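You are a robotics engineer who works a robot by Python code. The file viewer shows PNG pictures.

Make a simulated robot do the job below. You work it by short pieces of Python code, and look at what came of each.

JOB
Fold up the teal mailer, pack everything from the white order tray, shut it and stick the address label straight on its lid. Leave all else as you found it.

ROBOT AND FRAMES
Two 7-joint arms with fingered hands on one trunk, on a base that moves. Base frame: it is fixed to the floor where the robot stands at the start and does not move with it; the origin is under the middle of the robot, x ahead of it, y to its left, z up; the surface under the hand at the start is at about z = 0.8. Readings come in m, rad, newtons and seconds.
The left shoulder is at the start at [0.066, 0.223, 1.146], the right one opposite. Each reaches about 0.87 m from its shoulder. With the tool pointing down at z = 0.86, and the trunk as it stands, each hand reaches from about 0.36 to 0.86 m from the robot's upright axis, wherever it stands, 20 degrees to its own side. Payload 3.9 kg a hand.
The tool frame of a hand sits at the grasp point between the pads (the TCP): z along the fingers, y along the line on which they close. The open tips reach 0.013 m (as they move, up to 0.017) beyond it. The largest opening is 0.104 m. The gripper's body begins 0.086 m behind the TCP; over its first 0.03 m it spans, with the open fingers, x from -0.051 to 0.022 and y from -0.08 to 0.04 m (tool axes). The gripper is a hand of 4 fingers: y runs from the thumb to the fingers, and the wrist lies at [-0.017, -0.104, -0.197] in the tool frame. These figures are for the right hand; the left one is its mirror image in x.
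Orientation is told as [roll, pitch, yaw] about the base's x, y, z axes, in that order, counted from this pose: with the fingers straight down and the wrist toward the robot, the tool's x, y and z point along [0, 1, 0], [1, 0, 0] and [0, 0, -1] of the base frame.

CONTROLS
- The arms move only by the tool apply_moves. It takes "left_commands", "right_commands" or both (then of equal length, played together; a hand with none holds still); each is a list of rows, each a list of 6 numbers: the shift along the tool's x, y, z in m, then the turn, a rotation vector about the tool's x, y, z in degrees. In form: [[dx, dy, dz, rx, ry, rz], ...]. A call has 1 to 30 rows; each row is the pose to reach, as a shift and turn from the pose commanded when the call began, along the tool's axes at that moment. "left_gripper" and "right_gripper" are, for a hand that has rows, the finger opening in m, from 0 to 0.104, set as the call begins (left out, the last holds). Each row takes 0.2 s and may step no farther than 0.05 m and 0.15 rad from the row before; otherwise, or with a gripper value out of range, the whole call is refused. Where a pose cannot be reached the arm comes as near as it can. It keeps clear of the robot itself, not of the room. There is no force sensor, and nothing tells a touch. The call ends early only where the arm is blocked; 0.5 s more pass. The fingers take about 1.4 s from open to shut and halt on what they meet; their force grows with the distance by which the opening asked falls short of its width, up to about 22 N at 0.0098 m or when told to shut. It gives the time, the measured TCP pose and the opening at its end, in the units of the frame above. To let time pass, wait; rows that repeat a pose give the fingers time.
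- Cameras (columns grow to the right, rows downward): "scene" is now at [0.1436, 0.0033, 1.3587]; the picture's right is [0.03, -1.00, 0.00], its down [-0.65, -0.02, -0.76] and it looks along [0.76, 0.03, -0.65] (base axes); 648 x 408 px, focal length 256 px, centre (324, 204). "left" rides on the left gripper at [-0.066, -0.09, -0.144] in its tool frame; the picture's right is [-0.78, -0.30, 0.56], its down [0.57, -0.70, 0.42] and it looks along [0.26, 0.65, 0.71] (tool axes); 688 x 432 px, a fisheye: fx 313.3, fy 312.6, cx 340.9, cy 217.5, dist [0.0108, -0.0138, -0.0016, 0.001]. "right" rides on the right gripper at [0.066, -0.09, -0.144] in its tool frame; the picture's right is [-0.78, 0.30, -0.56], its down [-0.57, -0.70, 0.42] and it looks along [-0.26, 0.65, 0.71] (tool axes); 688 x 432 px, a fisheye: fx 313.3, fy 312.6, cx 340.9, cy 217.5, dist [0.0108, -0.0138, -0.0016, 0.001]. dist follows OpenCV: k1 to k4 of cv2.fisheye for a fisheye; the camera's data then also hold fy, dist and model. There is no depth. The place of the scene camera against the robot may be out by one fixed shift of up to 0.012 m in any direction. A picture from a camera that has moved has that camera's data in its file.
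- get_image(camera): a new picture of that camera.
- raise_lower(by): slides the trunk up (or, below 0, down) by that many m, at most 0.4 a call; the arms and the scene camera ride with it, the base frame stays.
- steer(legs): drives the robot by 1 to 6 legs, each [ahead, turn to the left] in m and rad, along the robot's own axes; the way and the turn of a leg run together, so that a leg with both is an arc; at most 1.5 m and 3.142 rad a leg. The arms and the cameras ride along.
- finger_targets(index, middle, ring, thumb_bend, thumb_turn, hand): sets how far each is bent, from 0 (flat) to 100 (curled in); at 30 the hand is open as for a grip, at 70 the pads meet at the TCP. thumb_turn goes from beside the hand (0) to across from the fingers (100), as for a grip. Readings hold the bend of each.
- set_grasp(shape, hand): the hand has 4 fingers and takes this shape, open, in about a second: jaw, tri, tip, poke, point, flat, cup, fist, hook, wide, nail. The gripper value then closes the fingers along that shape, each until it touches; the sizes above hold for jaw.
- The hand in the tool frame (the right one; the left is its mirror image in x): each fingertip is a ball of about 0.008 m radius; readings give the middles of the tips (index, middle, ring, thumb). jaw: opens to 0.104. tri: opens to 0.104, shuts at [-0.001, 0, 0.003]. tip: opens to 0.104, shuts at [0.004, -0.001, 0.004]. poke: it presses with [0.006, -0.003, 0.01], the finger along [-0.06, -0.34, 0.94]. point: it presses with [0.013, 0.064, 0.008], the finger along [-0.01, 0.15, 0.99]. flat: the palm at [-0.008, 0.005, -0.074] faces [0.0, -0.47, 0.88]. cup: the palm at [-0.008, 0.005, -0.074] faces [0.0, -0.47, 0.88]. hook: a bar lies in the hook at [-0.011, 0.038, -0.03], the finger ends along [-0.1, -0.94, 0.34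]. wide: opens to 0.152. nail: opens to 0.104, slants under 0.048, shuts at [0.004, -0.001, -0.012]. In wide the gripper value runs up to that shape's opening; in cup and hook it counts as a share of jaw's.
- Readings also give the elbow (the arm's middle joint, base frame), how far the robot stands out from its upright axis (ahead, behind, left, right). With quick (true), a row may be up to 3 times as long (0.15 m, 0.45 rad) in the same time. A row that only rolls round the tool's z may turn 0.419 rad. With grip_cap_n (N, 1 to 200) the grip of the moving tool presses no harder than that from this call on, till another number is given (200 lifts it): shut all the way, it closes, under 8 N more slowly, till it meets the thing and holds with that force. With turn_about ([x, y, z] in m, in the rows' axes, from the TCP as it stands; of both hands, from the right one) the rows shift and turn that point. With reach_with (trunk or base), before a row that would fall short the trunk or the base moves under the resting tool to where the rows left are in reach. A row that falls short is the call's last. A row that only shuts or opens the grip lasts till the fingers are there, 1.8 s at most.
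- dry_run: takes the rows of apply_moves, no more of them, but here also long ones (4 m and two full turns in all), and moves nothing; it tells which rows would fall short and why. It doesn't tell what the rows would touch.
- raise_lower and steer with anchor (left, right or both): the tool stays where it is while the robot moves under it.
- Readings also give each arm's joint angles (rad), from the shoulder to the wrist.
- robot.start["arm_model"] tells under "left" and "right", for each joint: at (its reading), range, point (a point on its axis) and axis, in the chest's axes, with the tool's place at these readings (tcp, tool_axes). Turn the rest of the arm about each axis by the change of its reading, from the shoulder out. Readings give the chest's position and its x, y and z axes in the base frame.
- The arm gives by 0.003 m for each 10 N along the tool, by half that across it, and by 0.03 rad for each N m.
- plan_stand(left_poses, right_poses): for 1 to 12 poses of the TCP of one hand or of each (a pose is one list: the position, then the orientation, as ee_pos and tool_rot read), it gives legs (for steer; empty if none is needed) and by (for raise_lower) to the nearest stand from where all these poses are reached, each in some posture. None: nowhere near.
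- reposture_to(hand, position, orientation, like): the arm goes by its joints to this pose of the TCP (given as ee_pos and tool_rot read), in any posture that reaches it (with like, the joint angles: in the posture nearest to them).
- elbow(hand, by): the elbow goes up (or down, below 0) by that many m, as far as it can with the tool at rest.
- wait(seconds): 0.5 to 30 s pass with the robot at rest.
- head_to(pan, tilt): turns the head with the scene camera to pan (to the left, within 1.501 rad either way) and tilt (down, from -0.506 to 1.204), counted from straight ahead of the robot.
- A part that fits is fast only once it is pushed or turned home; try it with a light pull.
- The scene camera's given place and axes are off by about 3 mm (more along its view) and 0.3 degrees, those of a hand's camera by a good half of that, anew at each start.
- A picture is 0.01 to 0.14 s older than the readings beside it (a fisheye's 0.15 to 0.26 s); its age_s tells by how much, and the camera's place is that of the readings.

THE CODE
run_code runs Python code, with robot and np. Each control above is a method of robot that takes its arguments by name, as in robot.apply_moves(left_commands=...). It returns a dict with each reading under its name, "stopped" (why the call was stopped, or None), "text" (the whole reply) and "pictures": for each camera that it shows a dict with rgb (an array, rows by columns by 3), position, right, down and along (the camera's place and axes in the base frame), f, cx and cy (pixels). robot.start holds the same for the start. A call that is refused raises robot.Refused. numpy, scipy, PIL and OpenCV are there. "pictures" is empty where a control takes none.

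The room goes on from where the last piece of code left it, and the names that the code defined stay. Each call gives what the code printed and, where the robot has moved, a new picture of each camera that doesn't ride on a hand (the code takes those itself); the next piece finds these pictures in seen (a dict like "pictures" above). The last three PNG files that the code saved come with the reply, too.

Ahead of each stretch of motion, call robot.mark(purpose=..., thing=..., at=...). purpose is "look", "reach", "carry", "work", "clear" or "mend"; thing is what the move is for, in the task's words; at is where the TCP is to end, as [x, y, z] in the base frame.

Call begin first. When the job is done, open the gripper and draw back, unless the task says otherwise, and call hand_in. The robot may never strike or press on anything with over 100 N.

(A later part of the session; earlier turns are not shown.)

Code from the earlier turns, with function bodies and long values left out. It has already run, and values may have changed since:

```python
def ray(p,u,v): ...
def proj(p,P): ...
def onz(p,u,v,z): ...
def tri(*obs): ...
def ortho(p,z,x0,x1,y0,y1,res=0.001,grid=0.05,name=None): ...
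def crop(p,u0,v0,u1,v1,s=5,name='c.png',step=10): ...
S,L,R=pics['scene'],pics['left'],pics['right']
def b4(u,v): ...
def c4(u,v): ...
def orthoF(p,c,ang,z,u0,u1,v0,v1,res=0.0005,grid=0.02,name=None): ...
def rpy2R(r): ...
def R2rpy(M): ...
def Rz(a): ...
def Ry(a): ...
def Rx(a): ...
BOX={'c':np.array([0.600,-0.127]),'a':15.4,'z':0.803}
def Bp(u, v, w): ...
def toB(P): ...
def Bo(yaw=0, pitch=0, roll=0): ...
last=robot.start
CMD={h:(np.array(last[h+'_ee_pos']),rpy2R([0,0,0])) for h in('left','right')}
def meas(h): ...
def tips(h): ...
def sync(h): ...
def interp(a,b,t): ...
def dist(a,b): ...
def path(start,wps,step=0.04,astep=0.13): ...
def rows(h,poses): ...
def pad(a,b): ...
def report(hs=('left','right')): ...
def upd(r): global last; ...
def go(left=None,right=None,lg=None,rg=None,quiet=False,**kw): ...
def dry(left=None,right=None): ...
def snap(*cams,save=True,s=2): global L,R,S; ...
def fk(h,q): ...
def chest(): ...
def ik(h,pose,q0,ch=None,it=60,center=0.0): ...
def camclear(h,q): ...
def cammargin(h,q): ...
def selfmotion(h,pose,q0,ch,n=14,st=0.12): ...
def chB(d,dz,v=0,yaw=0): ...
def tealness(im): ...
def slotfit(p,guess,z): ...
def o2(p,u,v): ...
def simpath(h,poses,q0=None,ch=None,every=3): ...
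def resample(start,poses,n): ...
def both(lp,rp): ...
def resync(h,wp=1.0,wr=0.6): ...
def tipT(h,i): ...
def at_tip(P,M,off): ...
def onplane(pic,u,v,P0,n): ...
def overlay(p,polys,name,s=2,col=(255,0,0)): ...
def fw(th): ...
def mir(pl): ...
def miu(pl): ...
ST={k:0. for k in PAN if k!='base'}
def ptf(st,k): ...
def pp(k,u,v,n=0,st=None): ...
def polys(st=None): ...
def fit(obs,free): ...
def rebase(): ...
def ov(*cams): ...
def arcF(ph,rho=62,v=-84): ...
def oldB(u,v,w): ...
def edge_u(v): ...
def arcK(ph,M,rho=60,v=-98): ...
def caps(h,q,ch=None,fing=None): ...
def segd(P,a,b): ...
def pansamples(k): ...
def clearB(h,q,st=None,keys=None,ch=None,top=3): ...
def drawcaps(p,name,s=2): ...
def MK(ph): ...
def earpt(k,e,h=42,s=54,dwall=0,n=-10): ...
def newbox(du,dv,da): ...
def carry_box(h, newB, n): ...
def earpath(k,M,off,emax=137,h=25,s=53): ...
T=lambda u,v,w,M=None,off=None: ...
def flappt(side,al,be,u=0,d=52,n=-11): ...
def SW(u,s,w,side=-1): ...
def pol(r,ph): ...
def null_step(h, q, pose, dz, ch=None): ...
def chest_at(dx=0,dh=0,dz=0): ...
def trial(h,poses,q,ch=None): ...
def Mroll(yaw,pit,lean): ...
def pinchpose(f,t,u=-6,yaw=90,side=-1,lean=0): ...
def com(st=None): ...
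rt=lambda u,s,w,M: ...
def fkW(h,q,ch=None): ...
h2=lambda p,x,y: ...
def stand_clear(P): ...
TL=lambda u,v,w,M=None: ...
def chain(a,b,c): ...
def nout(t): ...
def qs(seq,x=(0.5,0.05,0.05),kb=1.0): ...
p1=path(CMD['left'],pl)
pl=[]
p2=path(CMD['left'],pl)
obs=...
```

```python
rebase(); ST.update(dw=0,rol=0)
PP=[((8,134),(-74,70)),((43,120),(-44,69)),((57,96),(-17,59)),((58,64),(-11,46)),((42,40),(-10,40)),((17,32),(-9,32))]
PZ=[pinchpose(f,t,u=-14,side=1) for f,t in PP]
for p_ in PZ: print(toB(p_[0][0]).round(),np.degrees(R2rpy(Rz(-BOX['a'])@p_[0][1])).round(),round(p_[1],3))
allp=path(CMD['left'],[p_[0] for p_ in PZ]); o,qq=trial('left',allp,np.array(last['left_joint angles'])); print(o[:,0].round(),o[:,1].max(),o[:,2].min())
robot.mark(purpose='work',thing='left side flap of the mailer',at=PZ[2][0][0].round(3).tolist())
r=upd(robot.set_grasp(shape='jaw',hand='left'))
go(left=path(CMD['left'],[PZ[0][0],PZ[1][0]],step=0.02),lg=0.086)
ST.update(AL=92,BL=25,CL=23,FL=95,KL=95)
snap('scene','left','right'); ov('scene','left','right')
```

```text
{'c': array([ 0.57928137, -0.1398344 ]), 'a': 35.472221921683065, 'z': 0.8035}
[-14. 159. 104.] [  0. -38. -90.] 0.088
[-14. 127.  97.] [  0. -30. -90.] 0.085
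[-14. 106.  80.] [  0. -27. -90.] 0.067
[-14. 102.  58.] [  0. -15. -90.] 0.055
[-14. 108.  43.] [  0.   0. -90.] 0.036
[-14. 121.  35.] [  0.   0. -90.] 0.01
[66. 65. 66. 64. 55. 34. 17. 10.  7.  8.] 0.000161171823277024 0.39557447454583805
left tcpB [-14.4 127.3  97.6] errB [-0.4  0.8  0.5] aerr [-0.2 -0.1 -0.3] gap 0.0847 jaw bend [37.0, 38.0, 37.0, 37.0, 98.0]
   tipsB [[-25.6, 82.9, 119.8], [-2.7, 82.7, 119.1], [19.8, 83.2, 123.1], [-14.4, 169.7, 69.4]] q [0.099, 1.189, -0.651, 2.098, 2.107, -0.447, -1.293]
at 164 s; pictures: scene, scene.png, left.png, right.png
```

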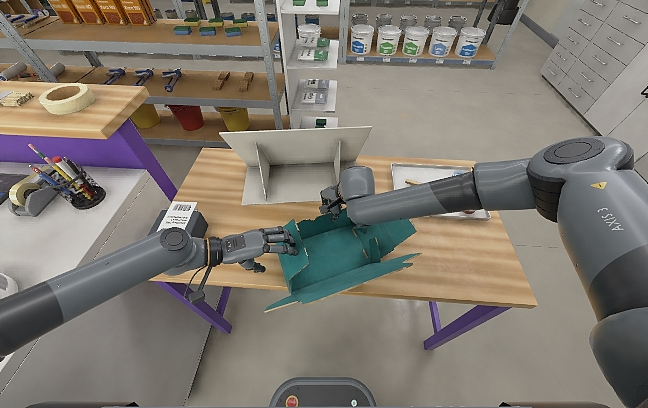

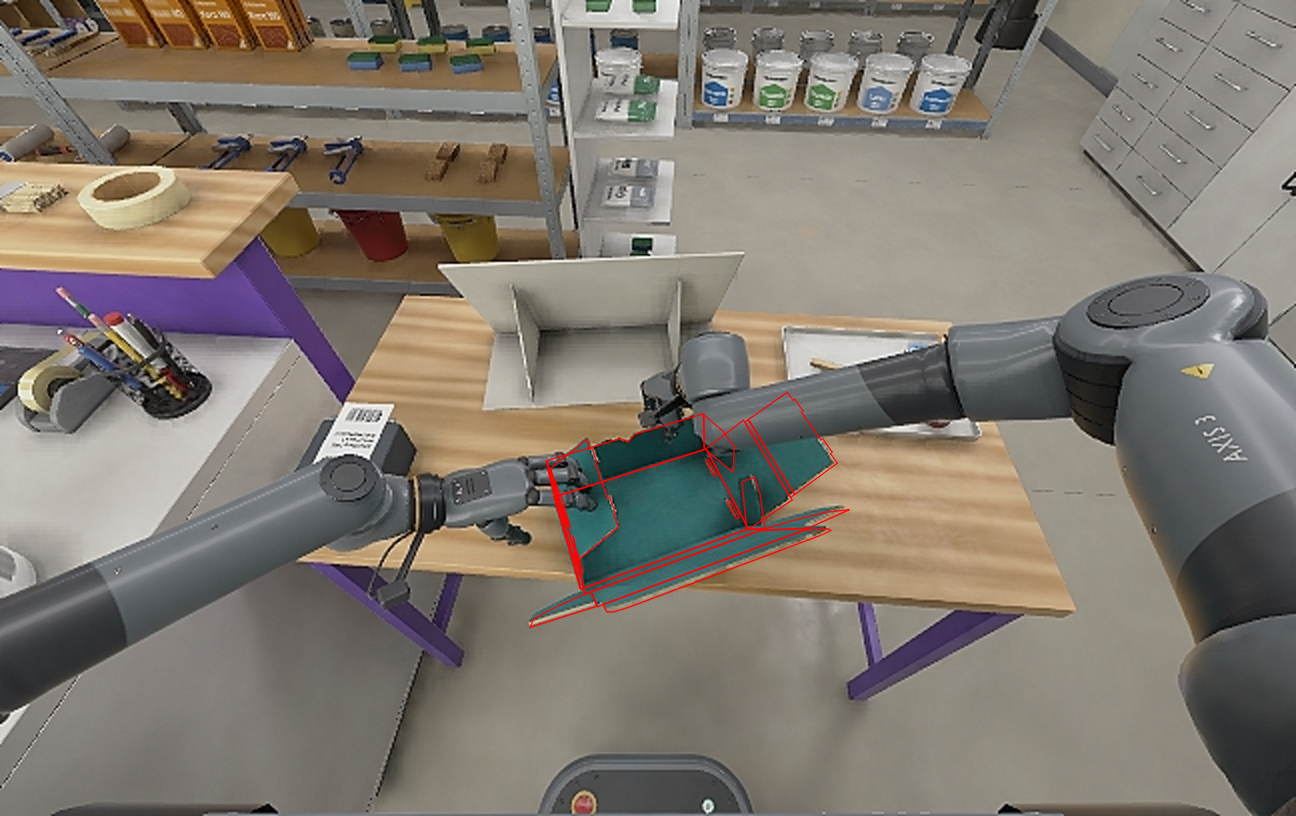

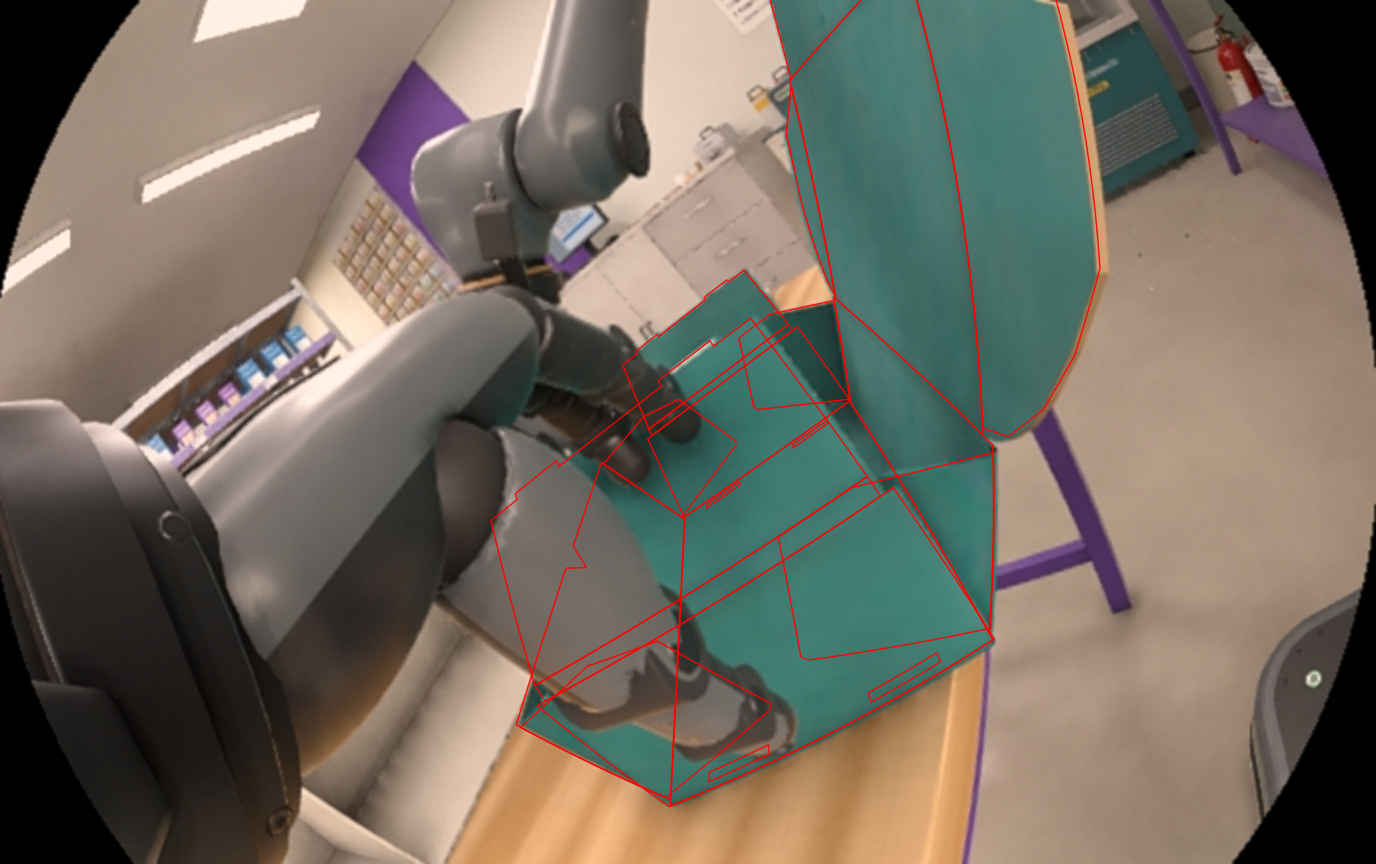

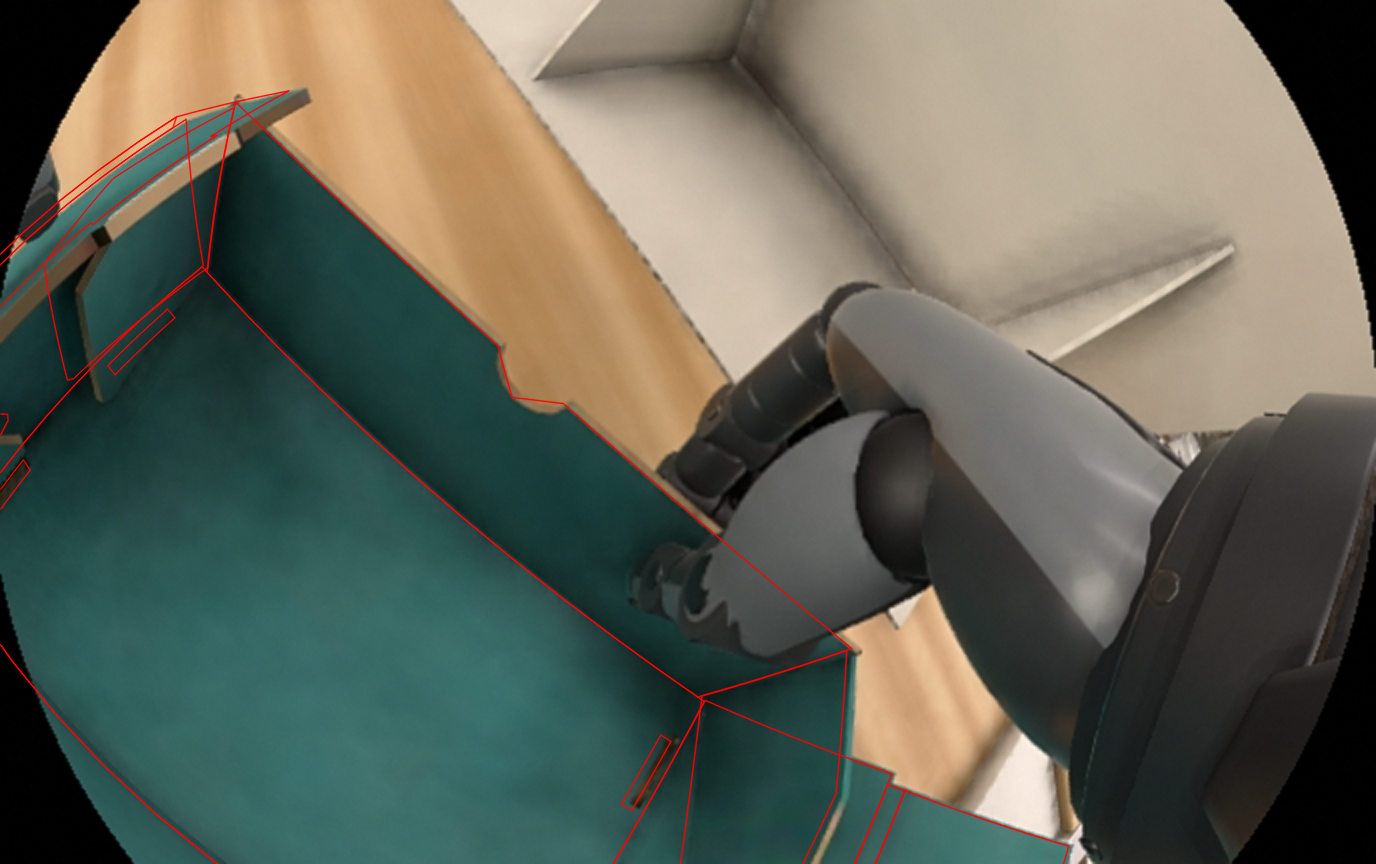

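```python
PP=[((54,97),(-20,60)),((52,70),(-13,49))]
PZ=[pinchpose(f,t,u=-14,side=1) for f,t in PP]; print([round(p_[1],3) for p_ in PZ])
robot.mark(purpose='work',thing='left side flap of the mailer',at=PZ[1][0][0].round(3).tolist())
go(left=path(CMD['left'],[PZ[0][0]],step=0.012),lg=float(PZ[0][1]),quiet=True)
snap('left','right',save=False); L1,R1=L,R
go(left=path(CMD['left'],[PZ[1][0]],step=0.012),lg=float(PZ[1][1]))
print(last['text'][-400:])
ST.update(AL=90,BL=55,CL=58,FL=92,KL=92)
snap('scene','left','right'); ov('left','right')
crop(L1,340,120,560,380,5,'a.png')
```

```text
[np.float64(0.067), np.float64(0.052)]
left tcpB [-13.8 100.5  78. ] errB [ 0.2 -5.4 15.6] aerr [-1.9 -1.9 -0. ] gap 0.0571 jaw bend [48.0, 46.0, 50.0, 50.0, 100.0]
   tipsB [[-23.7, 64.5, 87.3], [-2.9, 61.7, 90.1], [18.4, 68.9, 90.4], [-13.6, 136.2, 62.3]] q [0.469, 1.229, -1.134, 2.14, 1.47, -0.239, -0.604]
14, 1.23]
right_elbow: [0.5389, -0.4847, 1.2515]
left joints allow a turn about the tool's z of: [0.0, 0.0]
trunk travel left (down, up): [-0.743, 0.197]
robot x, y, heading: [0.1122, -0.2641, 0.263]
stands out: [0.647, 0.241, 0.545, 0.404]
chest position: [0.1134, -0.2652, 1.2904]
chest axes: [[0.965, 0.2623, 0.0014], [-0.2623, 0.965, 0.0002], [-0.0013, -0.0006, 1.0]]
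head pan, tilt: [0.0, 0.901]
at 166 s; pictures: scene, left.png, right.png, a.png
```

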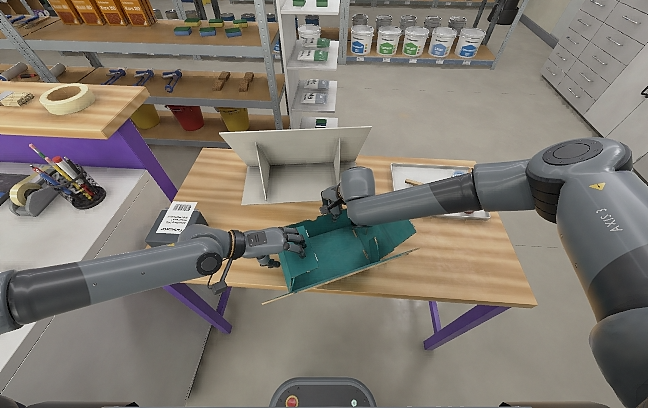

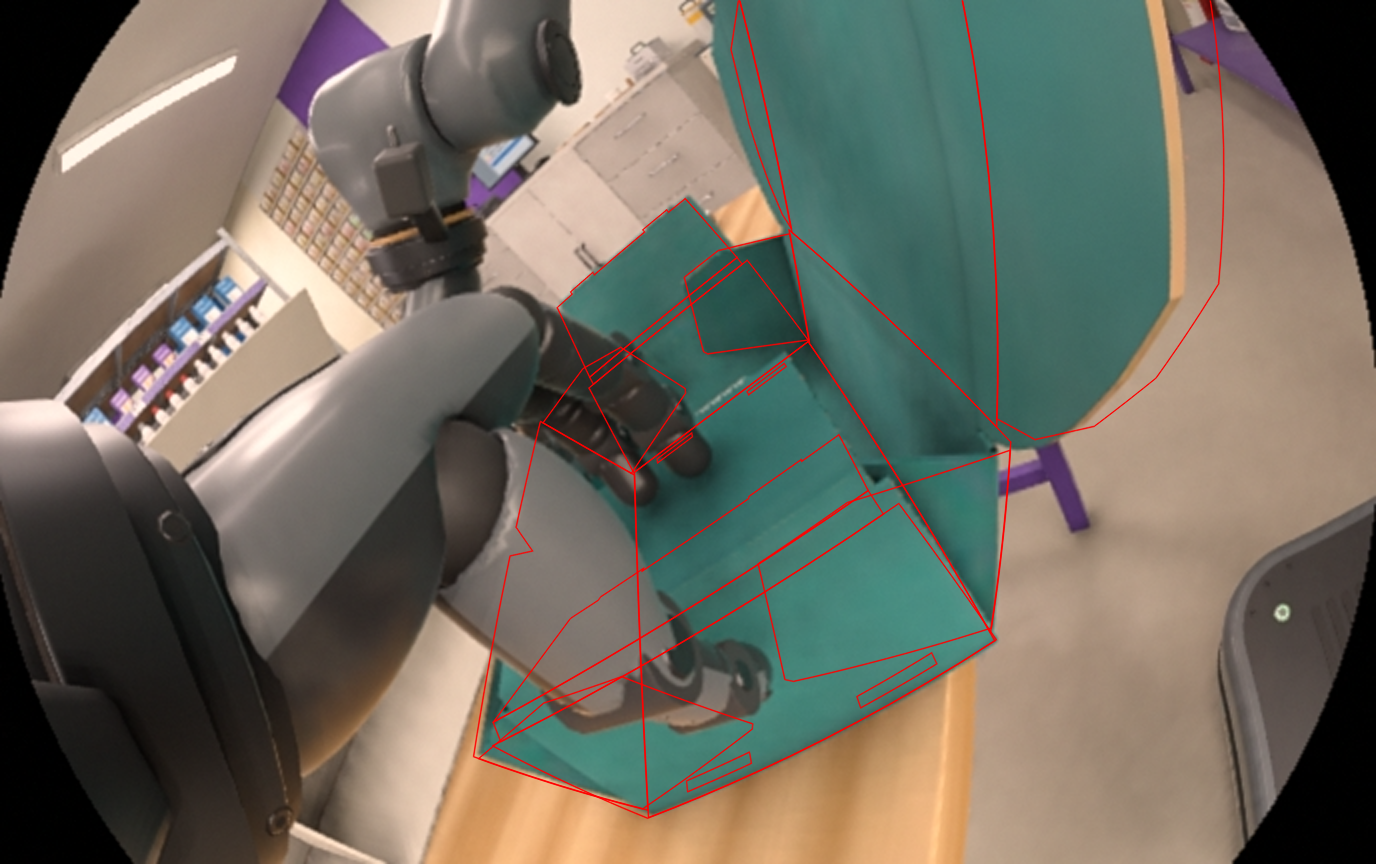

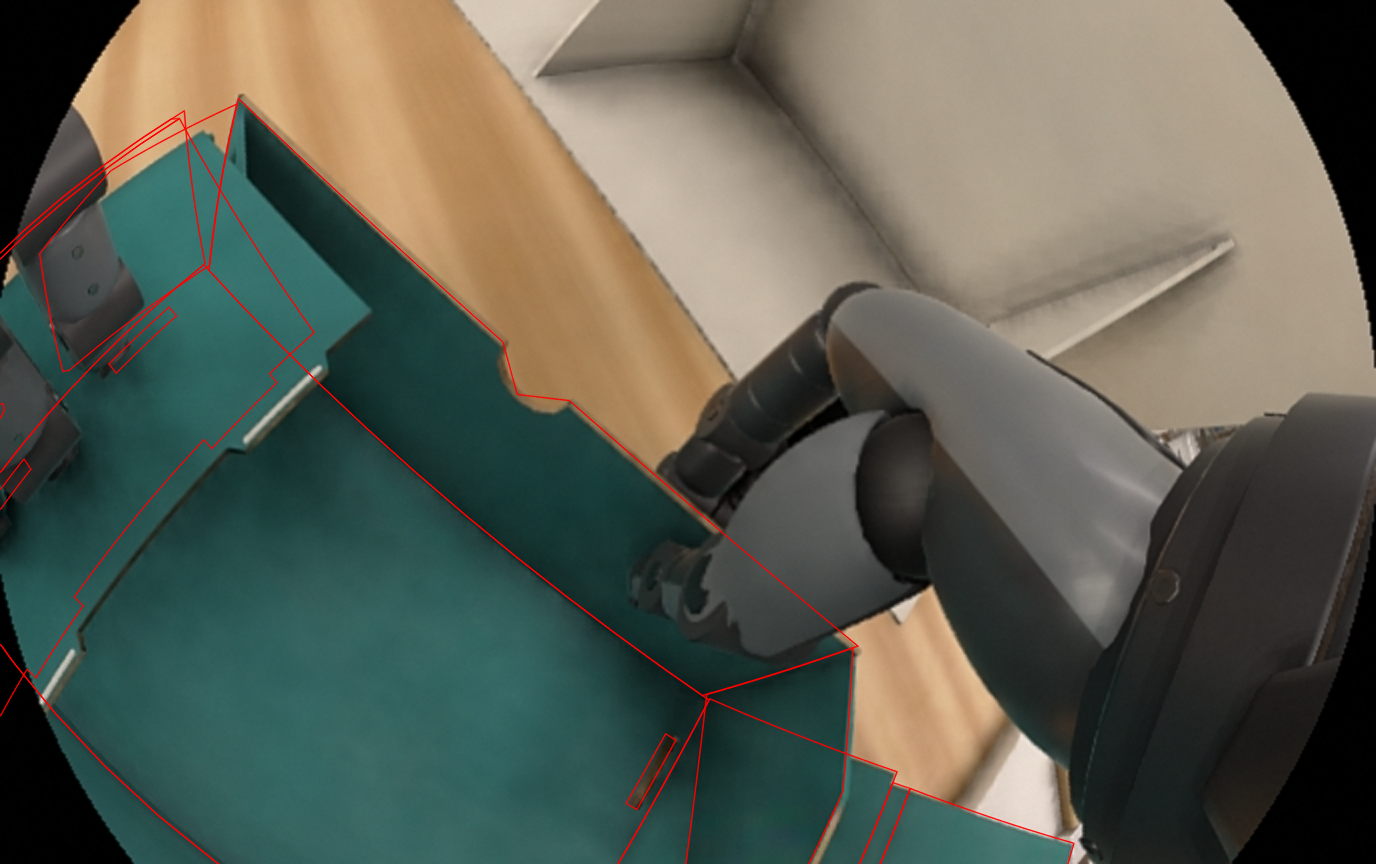

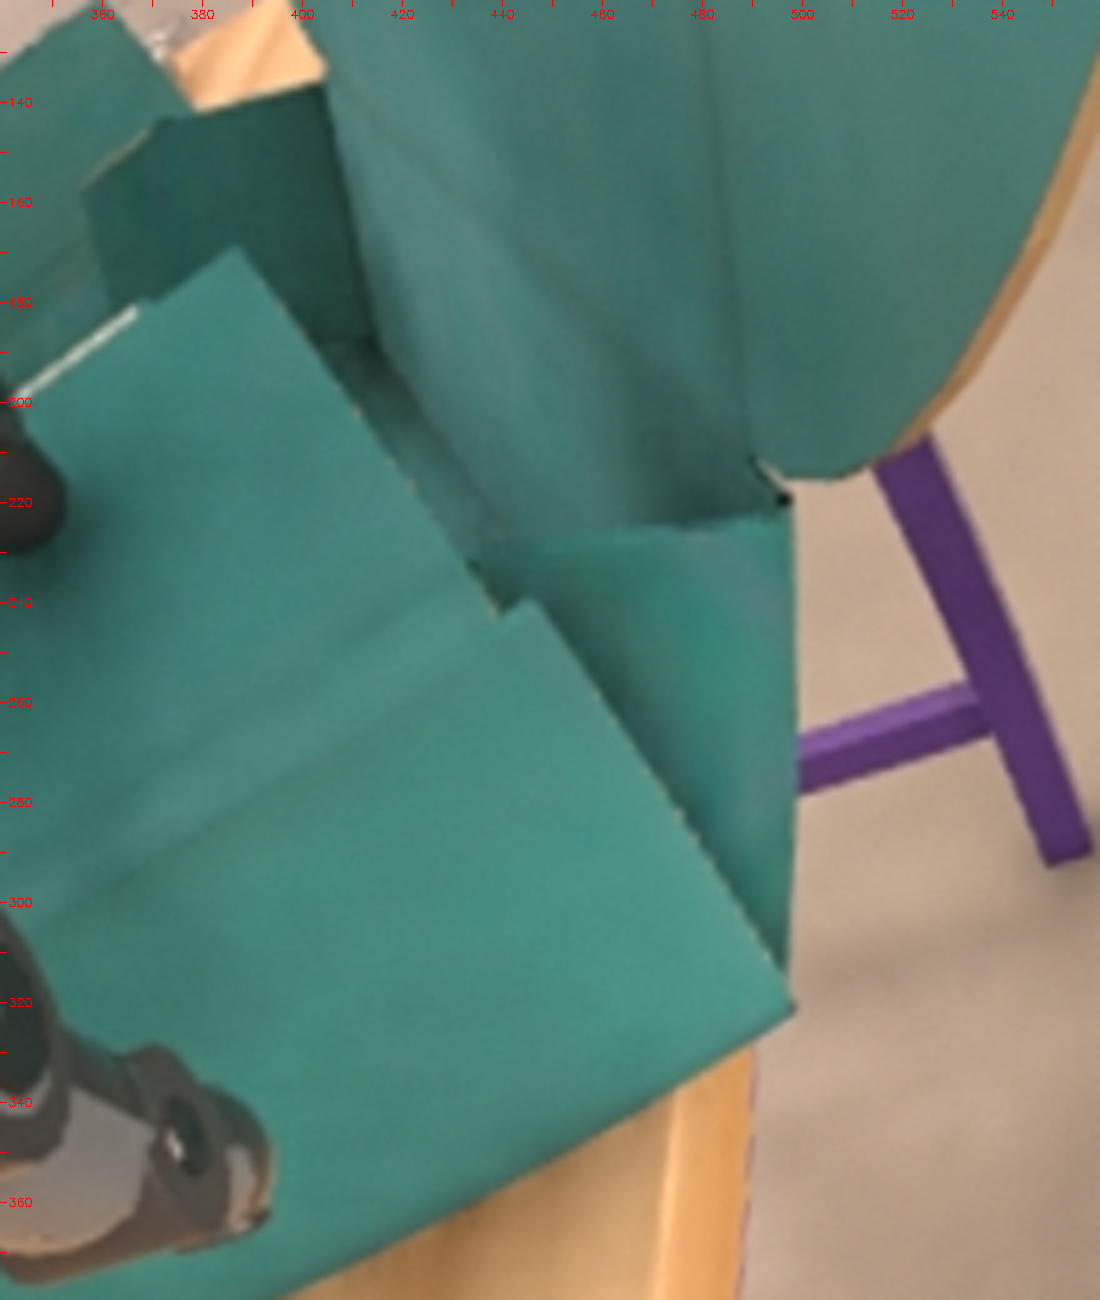

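```python
ST.update(AL=97,BL=40,CL=40,K=70,FL=115,KL=110)
obs=[(R,(242,96),'F',(148,121)),(R,(507,343),'F',(148,11)),(R,(575,402),'F',(148,-11)),(R,(652,771),'base',(38,-117.5)),(R,(859,652),'F',(148,-121)),(R,(371,313),'CL',(66.5,280)),(R,(211,133),'AL',(74,201)),(R,(231,451),'CL',(26,280)),(R,(79,633),'CL',(-26,280)),
(L,(783,358),'CL',(-66.5,280)),(L,(648,817),'AL',(74,124.5)),(L,(995,641),'AL',(-74,124.5)),(L,(885,480),'AL',(-74,201)),(L,(997,452),'K',(-148.5,121)),(L,(784,236),'K',(-148.5,-121)),(L,(1175,296),'DL',(-210,179)),(L,(477,755),'F',(148,121))]
fit(obs,['du','dv','da','F','K','AL','BL','CL'])
ov('left','right'); report(['right'])
print(clearB('right',np.array(last['right_joint angles']),keys=['DR','lid','T'],top=2))
```

```text
{'du': 0.5, 'dv': -0.6, 'da': -0.3, 'F': 76.7, 'K': 67.7, 'AL': 98.8, 'BL': 29.5, 'CL': 51.5} res [1.2 0.4 1.4 0.6 1.8 2.2 1.4 2.7 3.9 0.9 1.6 1.1 2.4 2.4 2.5 1.3 2.5]
right tcpB [ 86.3 -65.6  50.5] errB [-0.2 -1.8 -1.5] aerr [0.1 0.  0.1] gap 0.0002 wide bend [71.0, 71.0, 71.0, 69.0, 100.0]
   tipsB [[90.7, -57.9, 47.0], [90.1, -75.6, 46.5], [92.7, -94.9, 51.0], [77.7, -66.6, 50.1]] q [1.299, 0.695, -1.866, 1.59, 0.777, -0.614, 1.23]
[(55, 'fore', 'T'), (65, 'fore', 'lid')]
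at 166 s; pictures: left.png, right.png
```

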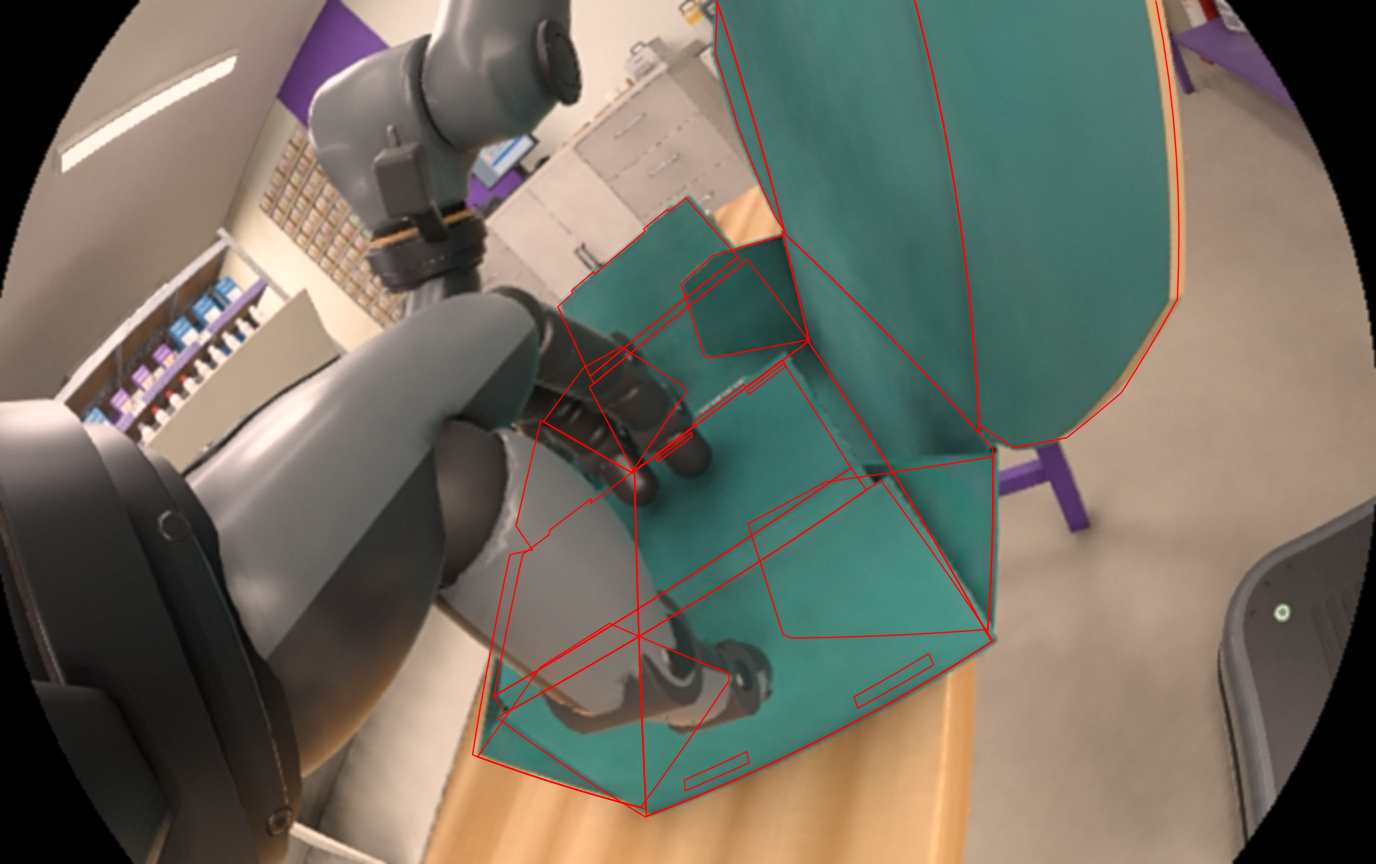

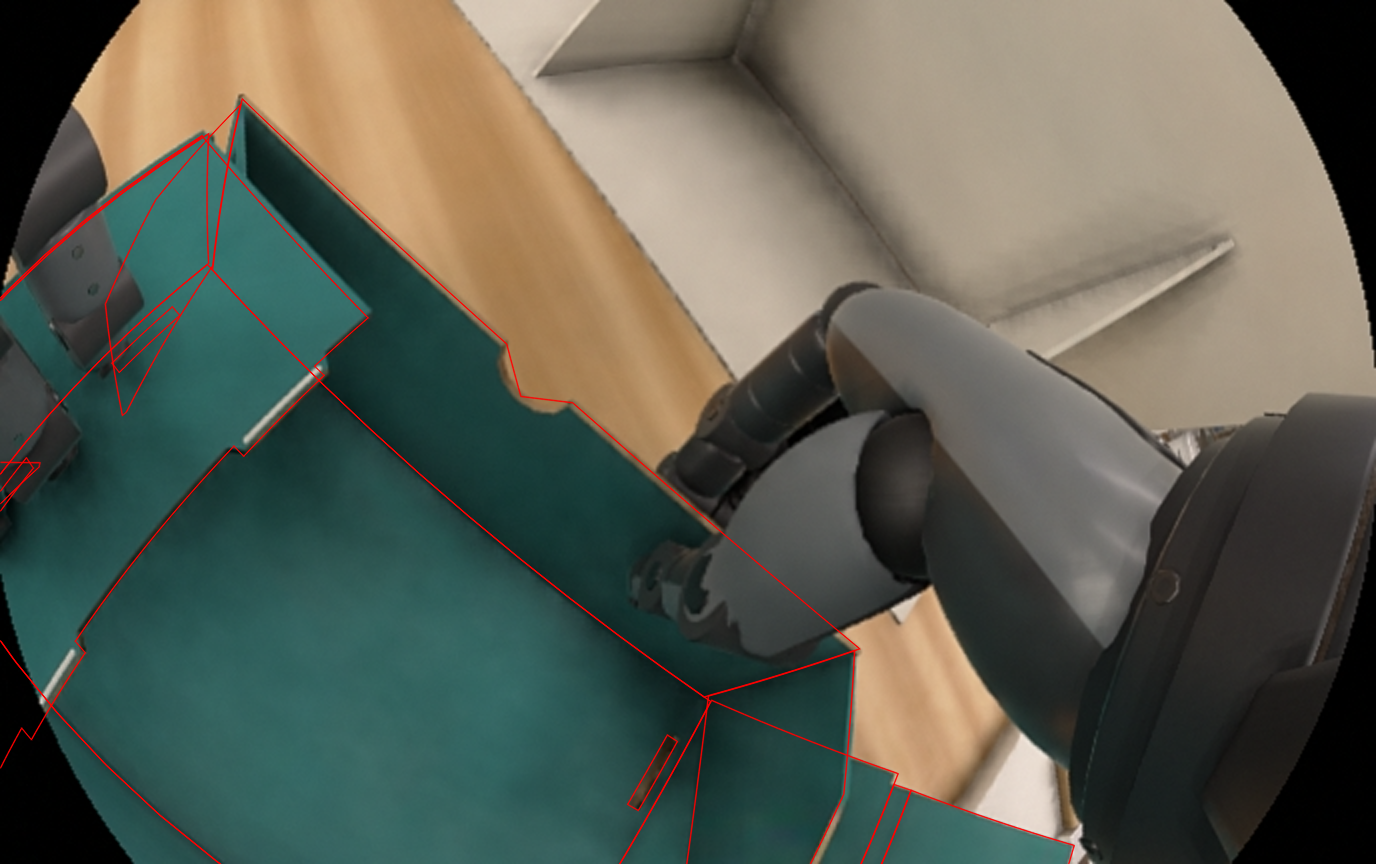

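```python
rebase()
ez=pinchpose((42,114),(-20,76),u=-14,side=1); print(ez[1:])
cr=toB(CMD['right'][0]); print(cr)
Mr0=CMD['right'][1]
Mr1=Rz(BOX['a'])@Ry(-7)@Rz(-BOX['a'])@Mr0
rp=path(CMD['right'],[(Bp(cr[0]-13.5,cr[1],cr[2]-1.5),Mr1)],step=0.004)
lp=path(CMD['left'],[ez[0]],step=0.014)
print(len(lp),len(rp))
q,e,el=ik('right',rp[-1],np.array(last['right_joint angles'])); print(clearB('right',q,keys=['DR','lid','T'],top=2))
robot.mark(purpose='mend',thing='left side flap and front wall of the mailer',at=ez[0][0].round(3).tolist())
go(left=lp+[lp[-1]]*(len(rp)-1),right=[CMD['right']]*(len(lp)-1)+rp)
ST.update(AL=90,BL=25,CL=35,F=90,FL=90,KL=90)
snap('scene','left','right'); ov('left','right')
```

```text
{'c': array([ 0.58002118, -0.1400472 ]), 'a': 35.20345954213848, 'z': 0.8035}
(np.float64(0.05671863585079137), np.float64(-31.504266719204193))
[ 86.27997973 -62.81511196  52.        ]
3 4
[(23, 'fore', 'T'), (27, 'fore', 'lid')]
left tcpB [-15.3 115.2  98.3] errB [-1.3  0.2  0.7] aerr [0.2 0.2 0. ] gap 0.0515 jaw bend [50.0, 50.0, 50.0, 51.0, 100.0]
   tipsB [[-25.0, 83.7, 112.2], [-4.7, 85.2, 112.0], [17.1, 86.4, 116.1], [-15.6, 144.1, 77.5]] q [0.173, 1.183, -0.726, 2.075, 2.15, -0.414, -1.321]
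right tcpB [ 73.  -61.8  50.6] errB [0.2 1.  0.1] aerr [0.  0.1 0.1] gap 0.0002 wide bend [70.0, 71.0, 72.0, 69.0, 100.0]
   tipsB [[79.2, -53.8, 46.8], [77.3, -71.8, 47.1], [77.9, -91.2, 52.5], [64.4, -61.7, 48.4]] q [1.185, 0.773, -1.819, 1.677, 0.428, -0.634, 1.419]
at 168 s; pictures: scene, scene.png, left.png, right.png
```

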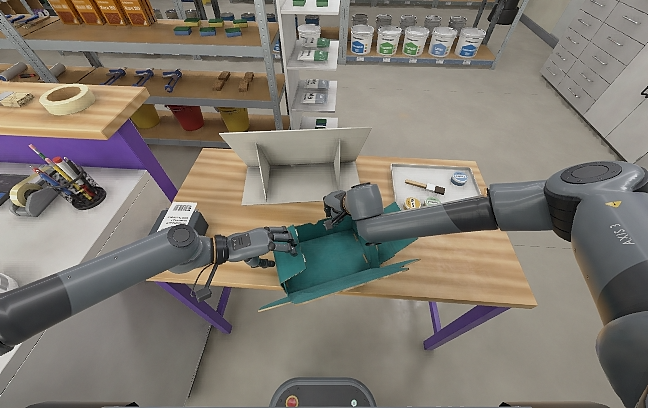

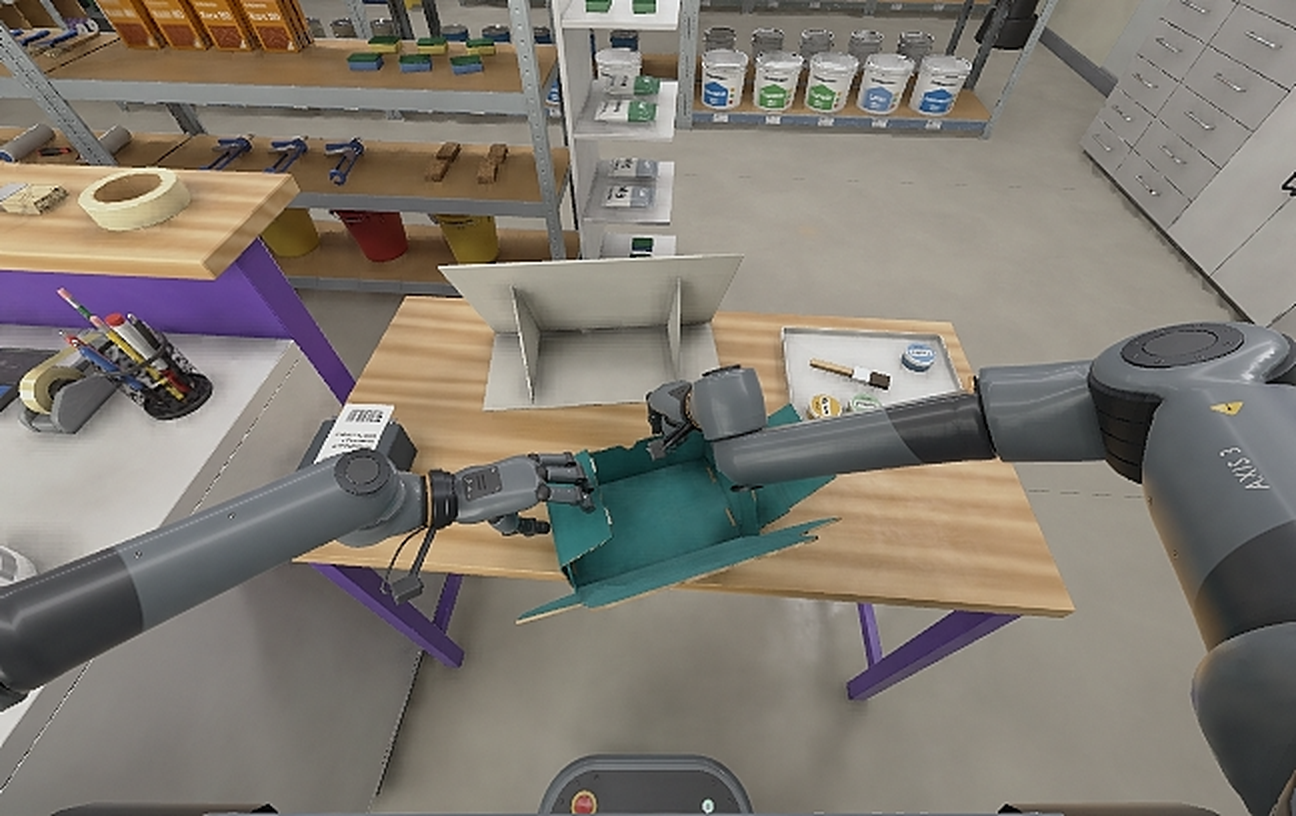

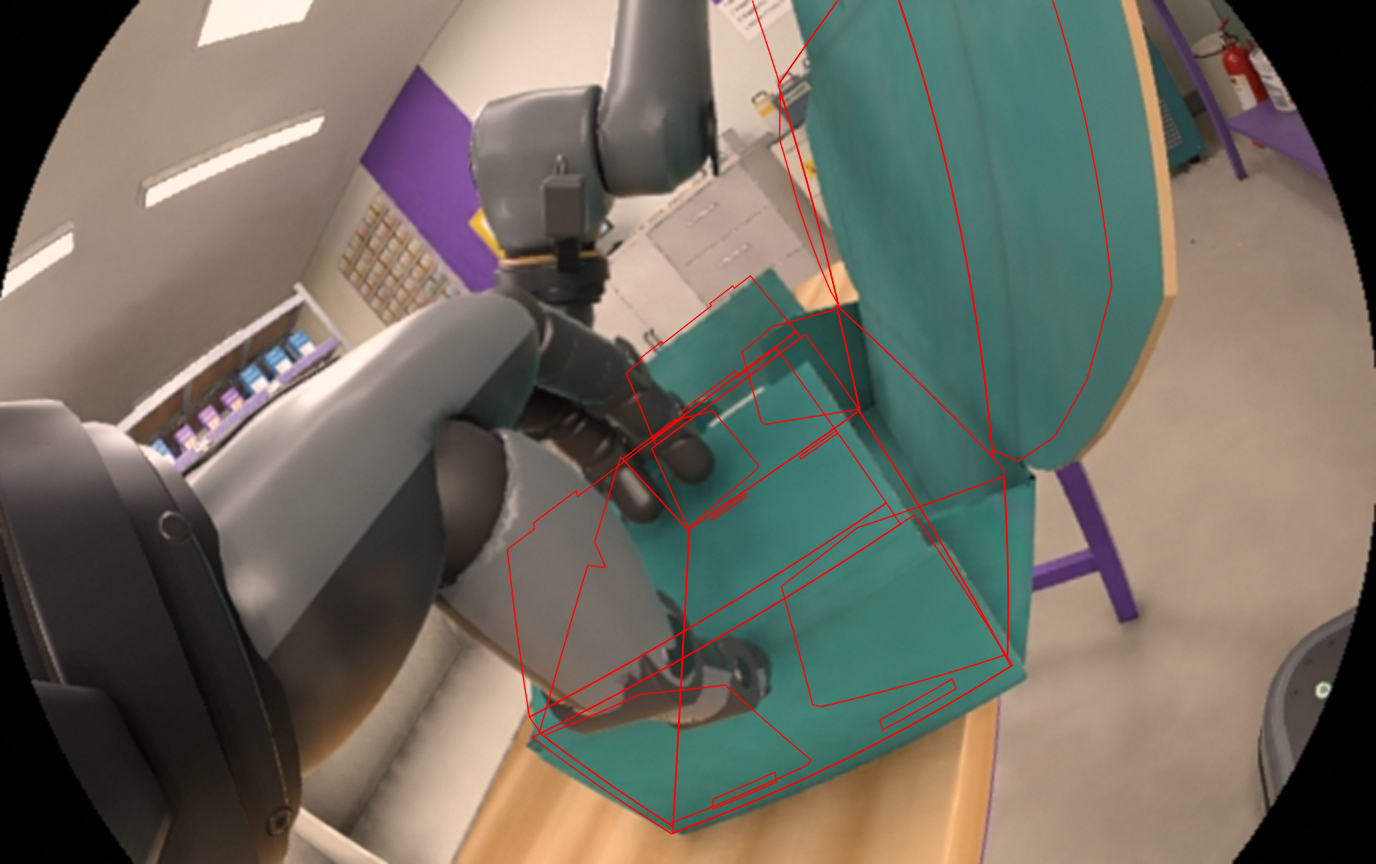

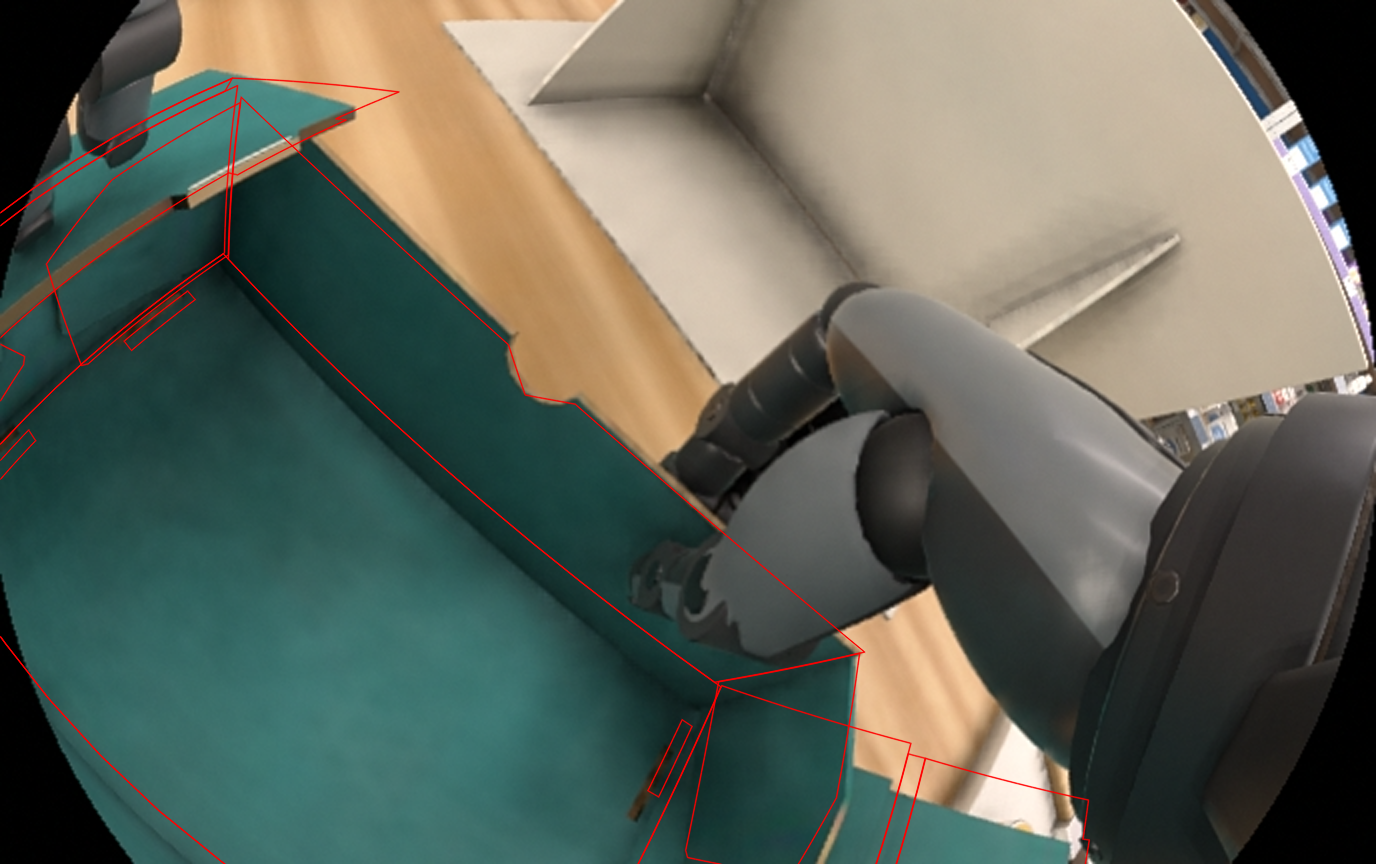

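```python
ST.update(du=-8,F=80,AL=86,K=65)
obs=[(R,(516,333),'F',(148,11)),(R,(580,400),'F',(148,-11)),(R,(649,782),'base',(38,-117.5)),(R,(858,652),'F',(148,-121)),(R,(354,112),'CL',(66.5,280)),(R,(172,204),'CL',(26,280)),(R,(1068,842),'CR',(66.5,-280)),
(L,(810,362),'CL',(-66.5,280)),(L,(680,835),'AL',(74,124.5)),(L,(1026,677),'AL',(-74,124.5)),(L,(945,545),'AL',(-74,201)),(L,(1033,477),'K',(-148.5,121)),(L,(859,302),'K',(-148.5,-121)),(L,(1170,295),'DL',(-210,179)),(L,(528,745),'AL',(74,201)),(L,(771,268),'CR',(-66.5,-280))]
fit(obs,['du','dv','da','F','K','AL','CL'])
rebase(); ov('left','right'); report(['right'])
print(clearB('right',np.array(last['right_joint angles']),keys=['DR','lid','T'],top=2))
```

```text
{'du': -8.4, 'dv': 4.9, 'da': -2.5, 'F': 79.9, 'K': 66.0, 'AL': 84.6, 'CL': 47.6} res [0.5 3.5 1.9 0.3 1.7 3.3 5.8 1.7 1.8 0.8 2.7 1.2 4.  0.7 4.3 2.8]
{'c': array([ 0.57036016, -0.14088196]), 'a': 32.655609299572006, 'z': 0.8035}
right tcpB [ 84.2 -63.   50.6] errB [0.2 1.  0.1] aerr [0.  0.1 0.1] gap 0.0002 wide bend [70.0, 71.0, 72.0, 69.0, 100.0]
   tipsB [[90.1, -54.7, 46.8], [89.0, -72.8, 47.1], [90.4, -92.2, 52.5], [75.6, -63.3, 48.4]] q [1.185, 0.773, -1.819, 1.677, 0.428, -0.634, 1.419]
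[(45, 'fore', 'T'), (46, 'fore', 'DR')]
at 168 s; pictures: left.png, right.png
```

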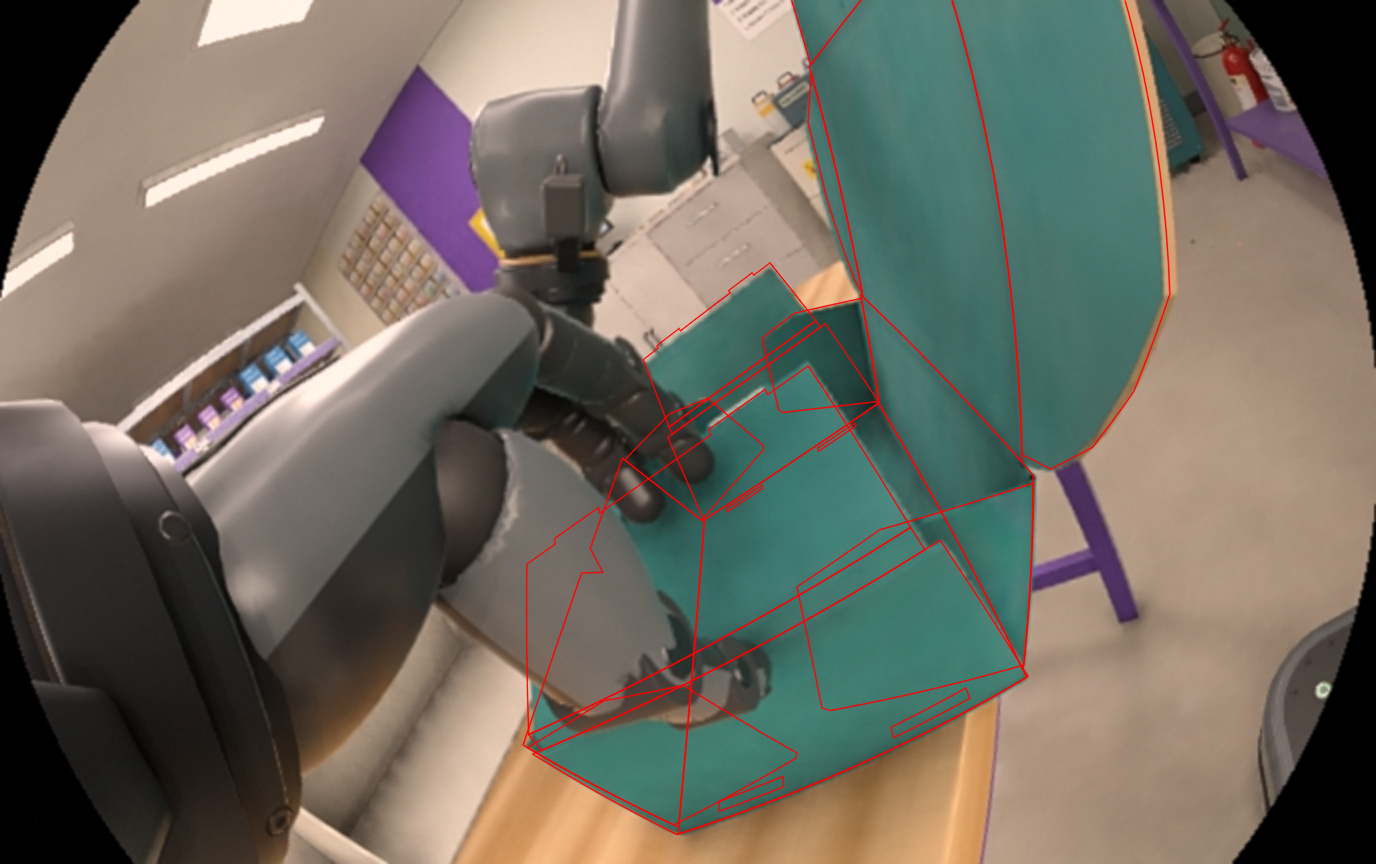

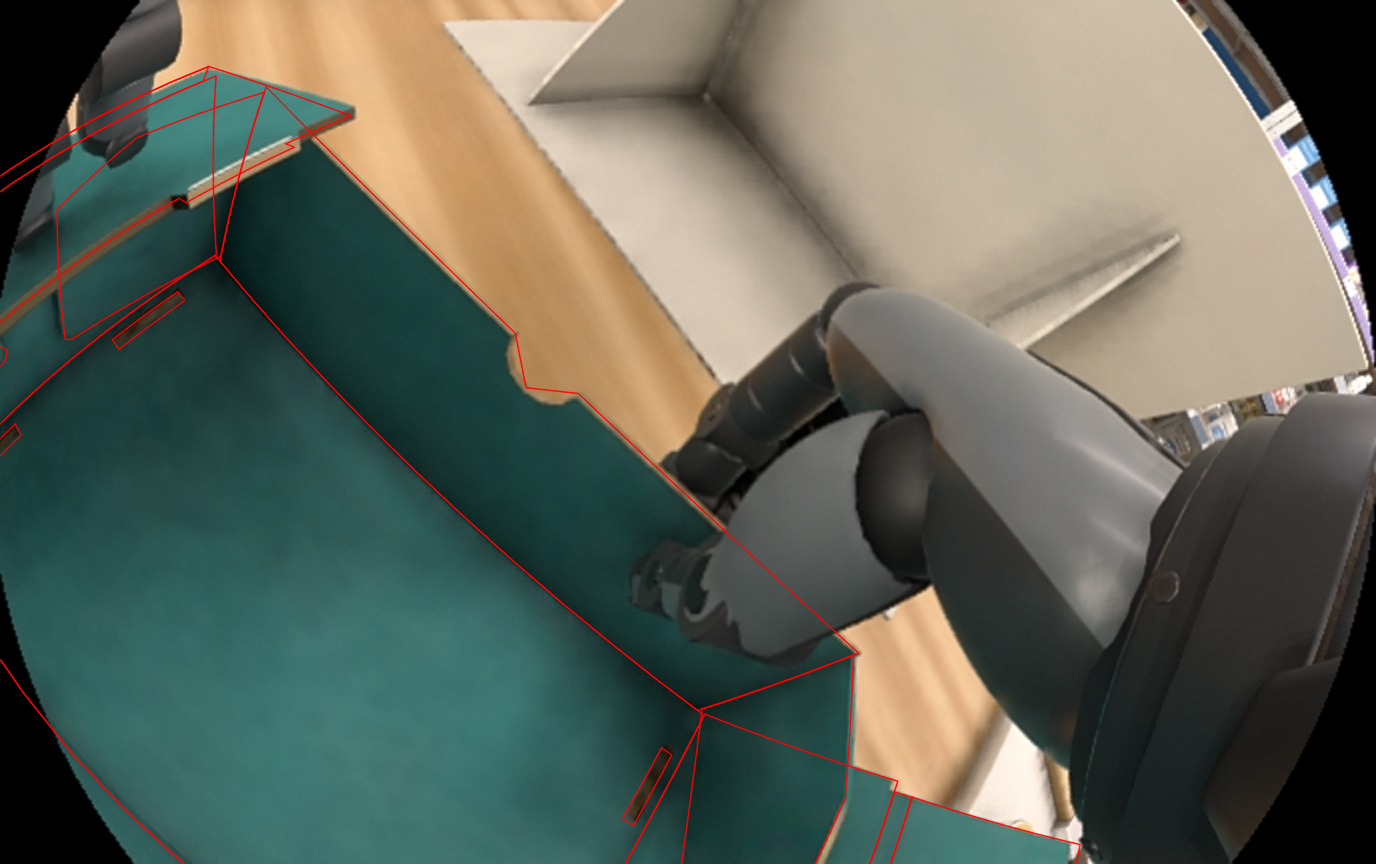

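```python
cr=toB(CMD['right'][0]); Mr0=CMD['right'][1]
RyB=lambda d: Rz(BOX['a'])@Ry(d)@Rz(-BOX['a'])
wps=[(Bp(cr[0]-1,cr[1],cr[2]-3),RyB(-1)@Mr0),(Bp(cr[0]-11,cr[1],cr[2]-3),RyB(-8)@Mr0,0.004)]
rp=path(CMD['right'],wps)
q,e,el=ik('right',rp[-1],np.array(last['right_joint angles'])); print(clearB('right',q,keys=['DR','lid','T'],top=3))
robot.mark(purpose='work',thing='front wall of the mailer',at=rp[-1][0].round(3).tolist())
go(right=rp)
ST.update(F=91)
snap('scene','left','right'); ov('left','right')
```

```text
[(7, 'fore', 'DR'), (11, 'fore', 'lid'), (12, 'hub', 'DR')]
right tcpB [ 73.6 -65.4  52. ] errB [ 0.5 -1.3  4.5] aerr [ 0.2 -0.1  0.2] gap 0.0002 wide bend [70.0, 71.0, 72.0, 69.0, 100.0]
   tipsB [[80.0, -57.1, 49.1], [78.8, -75.2, 49.2], [79.5, -94.5, 54.7], [65.4, -65.6, 48.6]] q [1.03, 0.829, -1.731, 1.723, 0.082, -0.668, 1.553]
at 169 s; pictures: scene, scene.png, left.png, right.png
```

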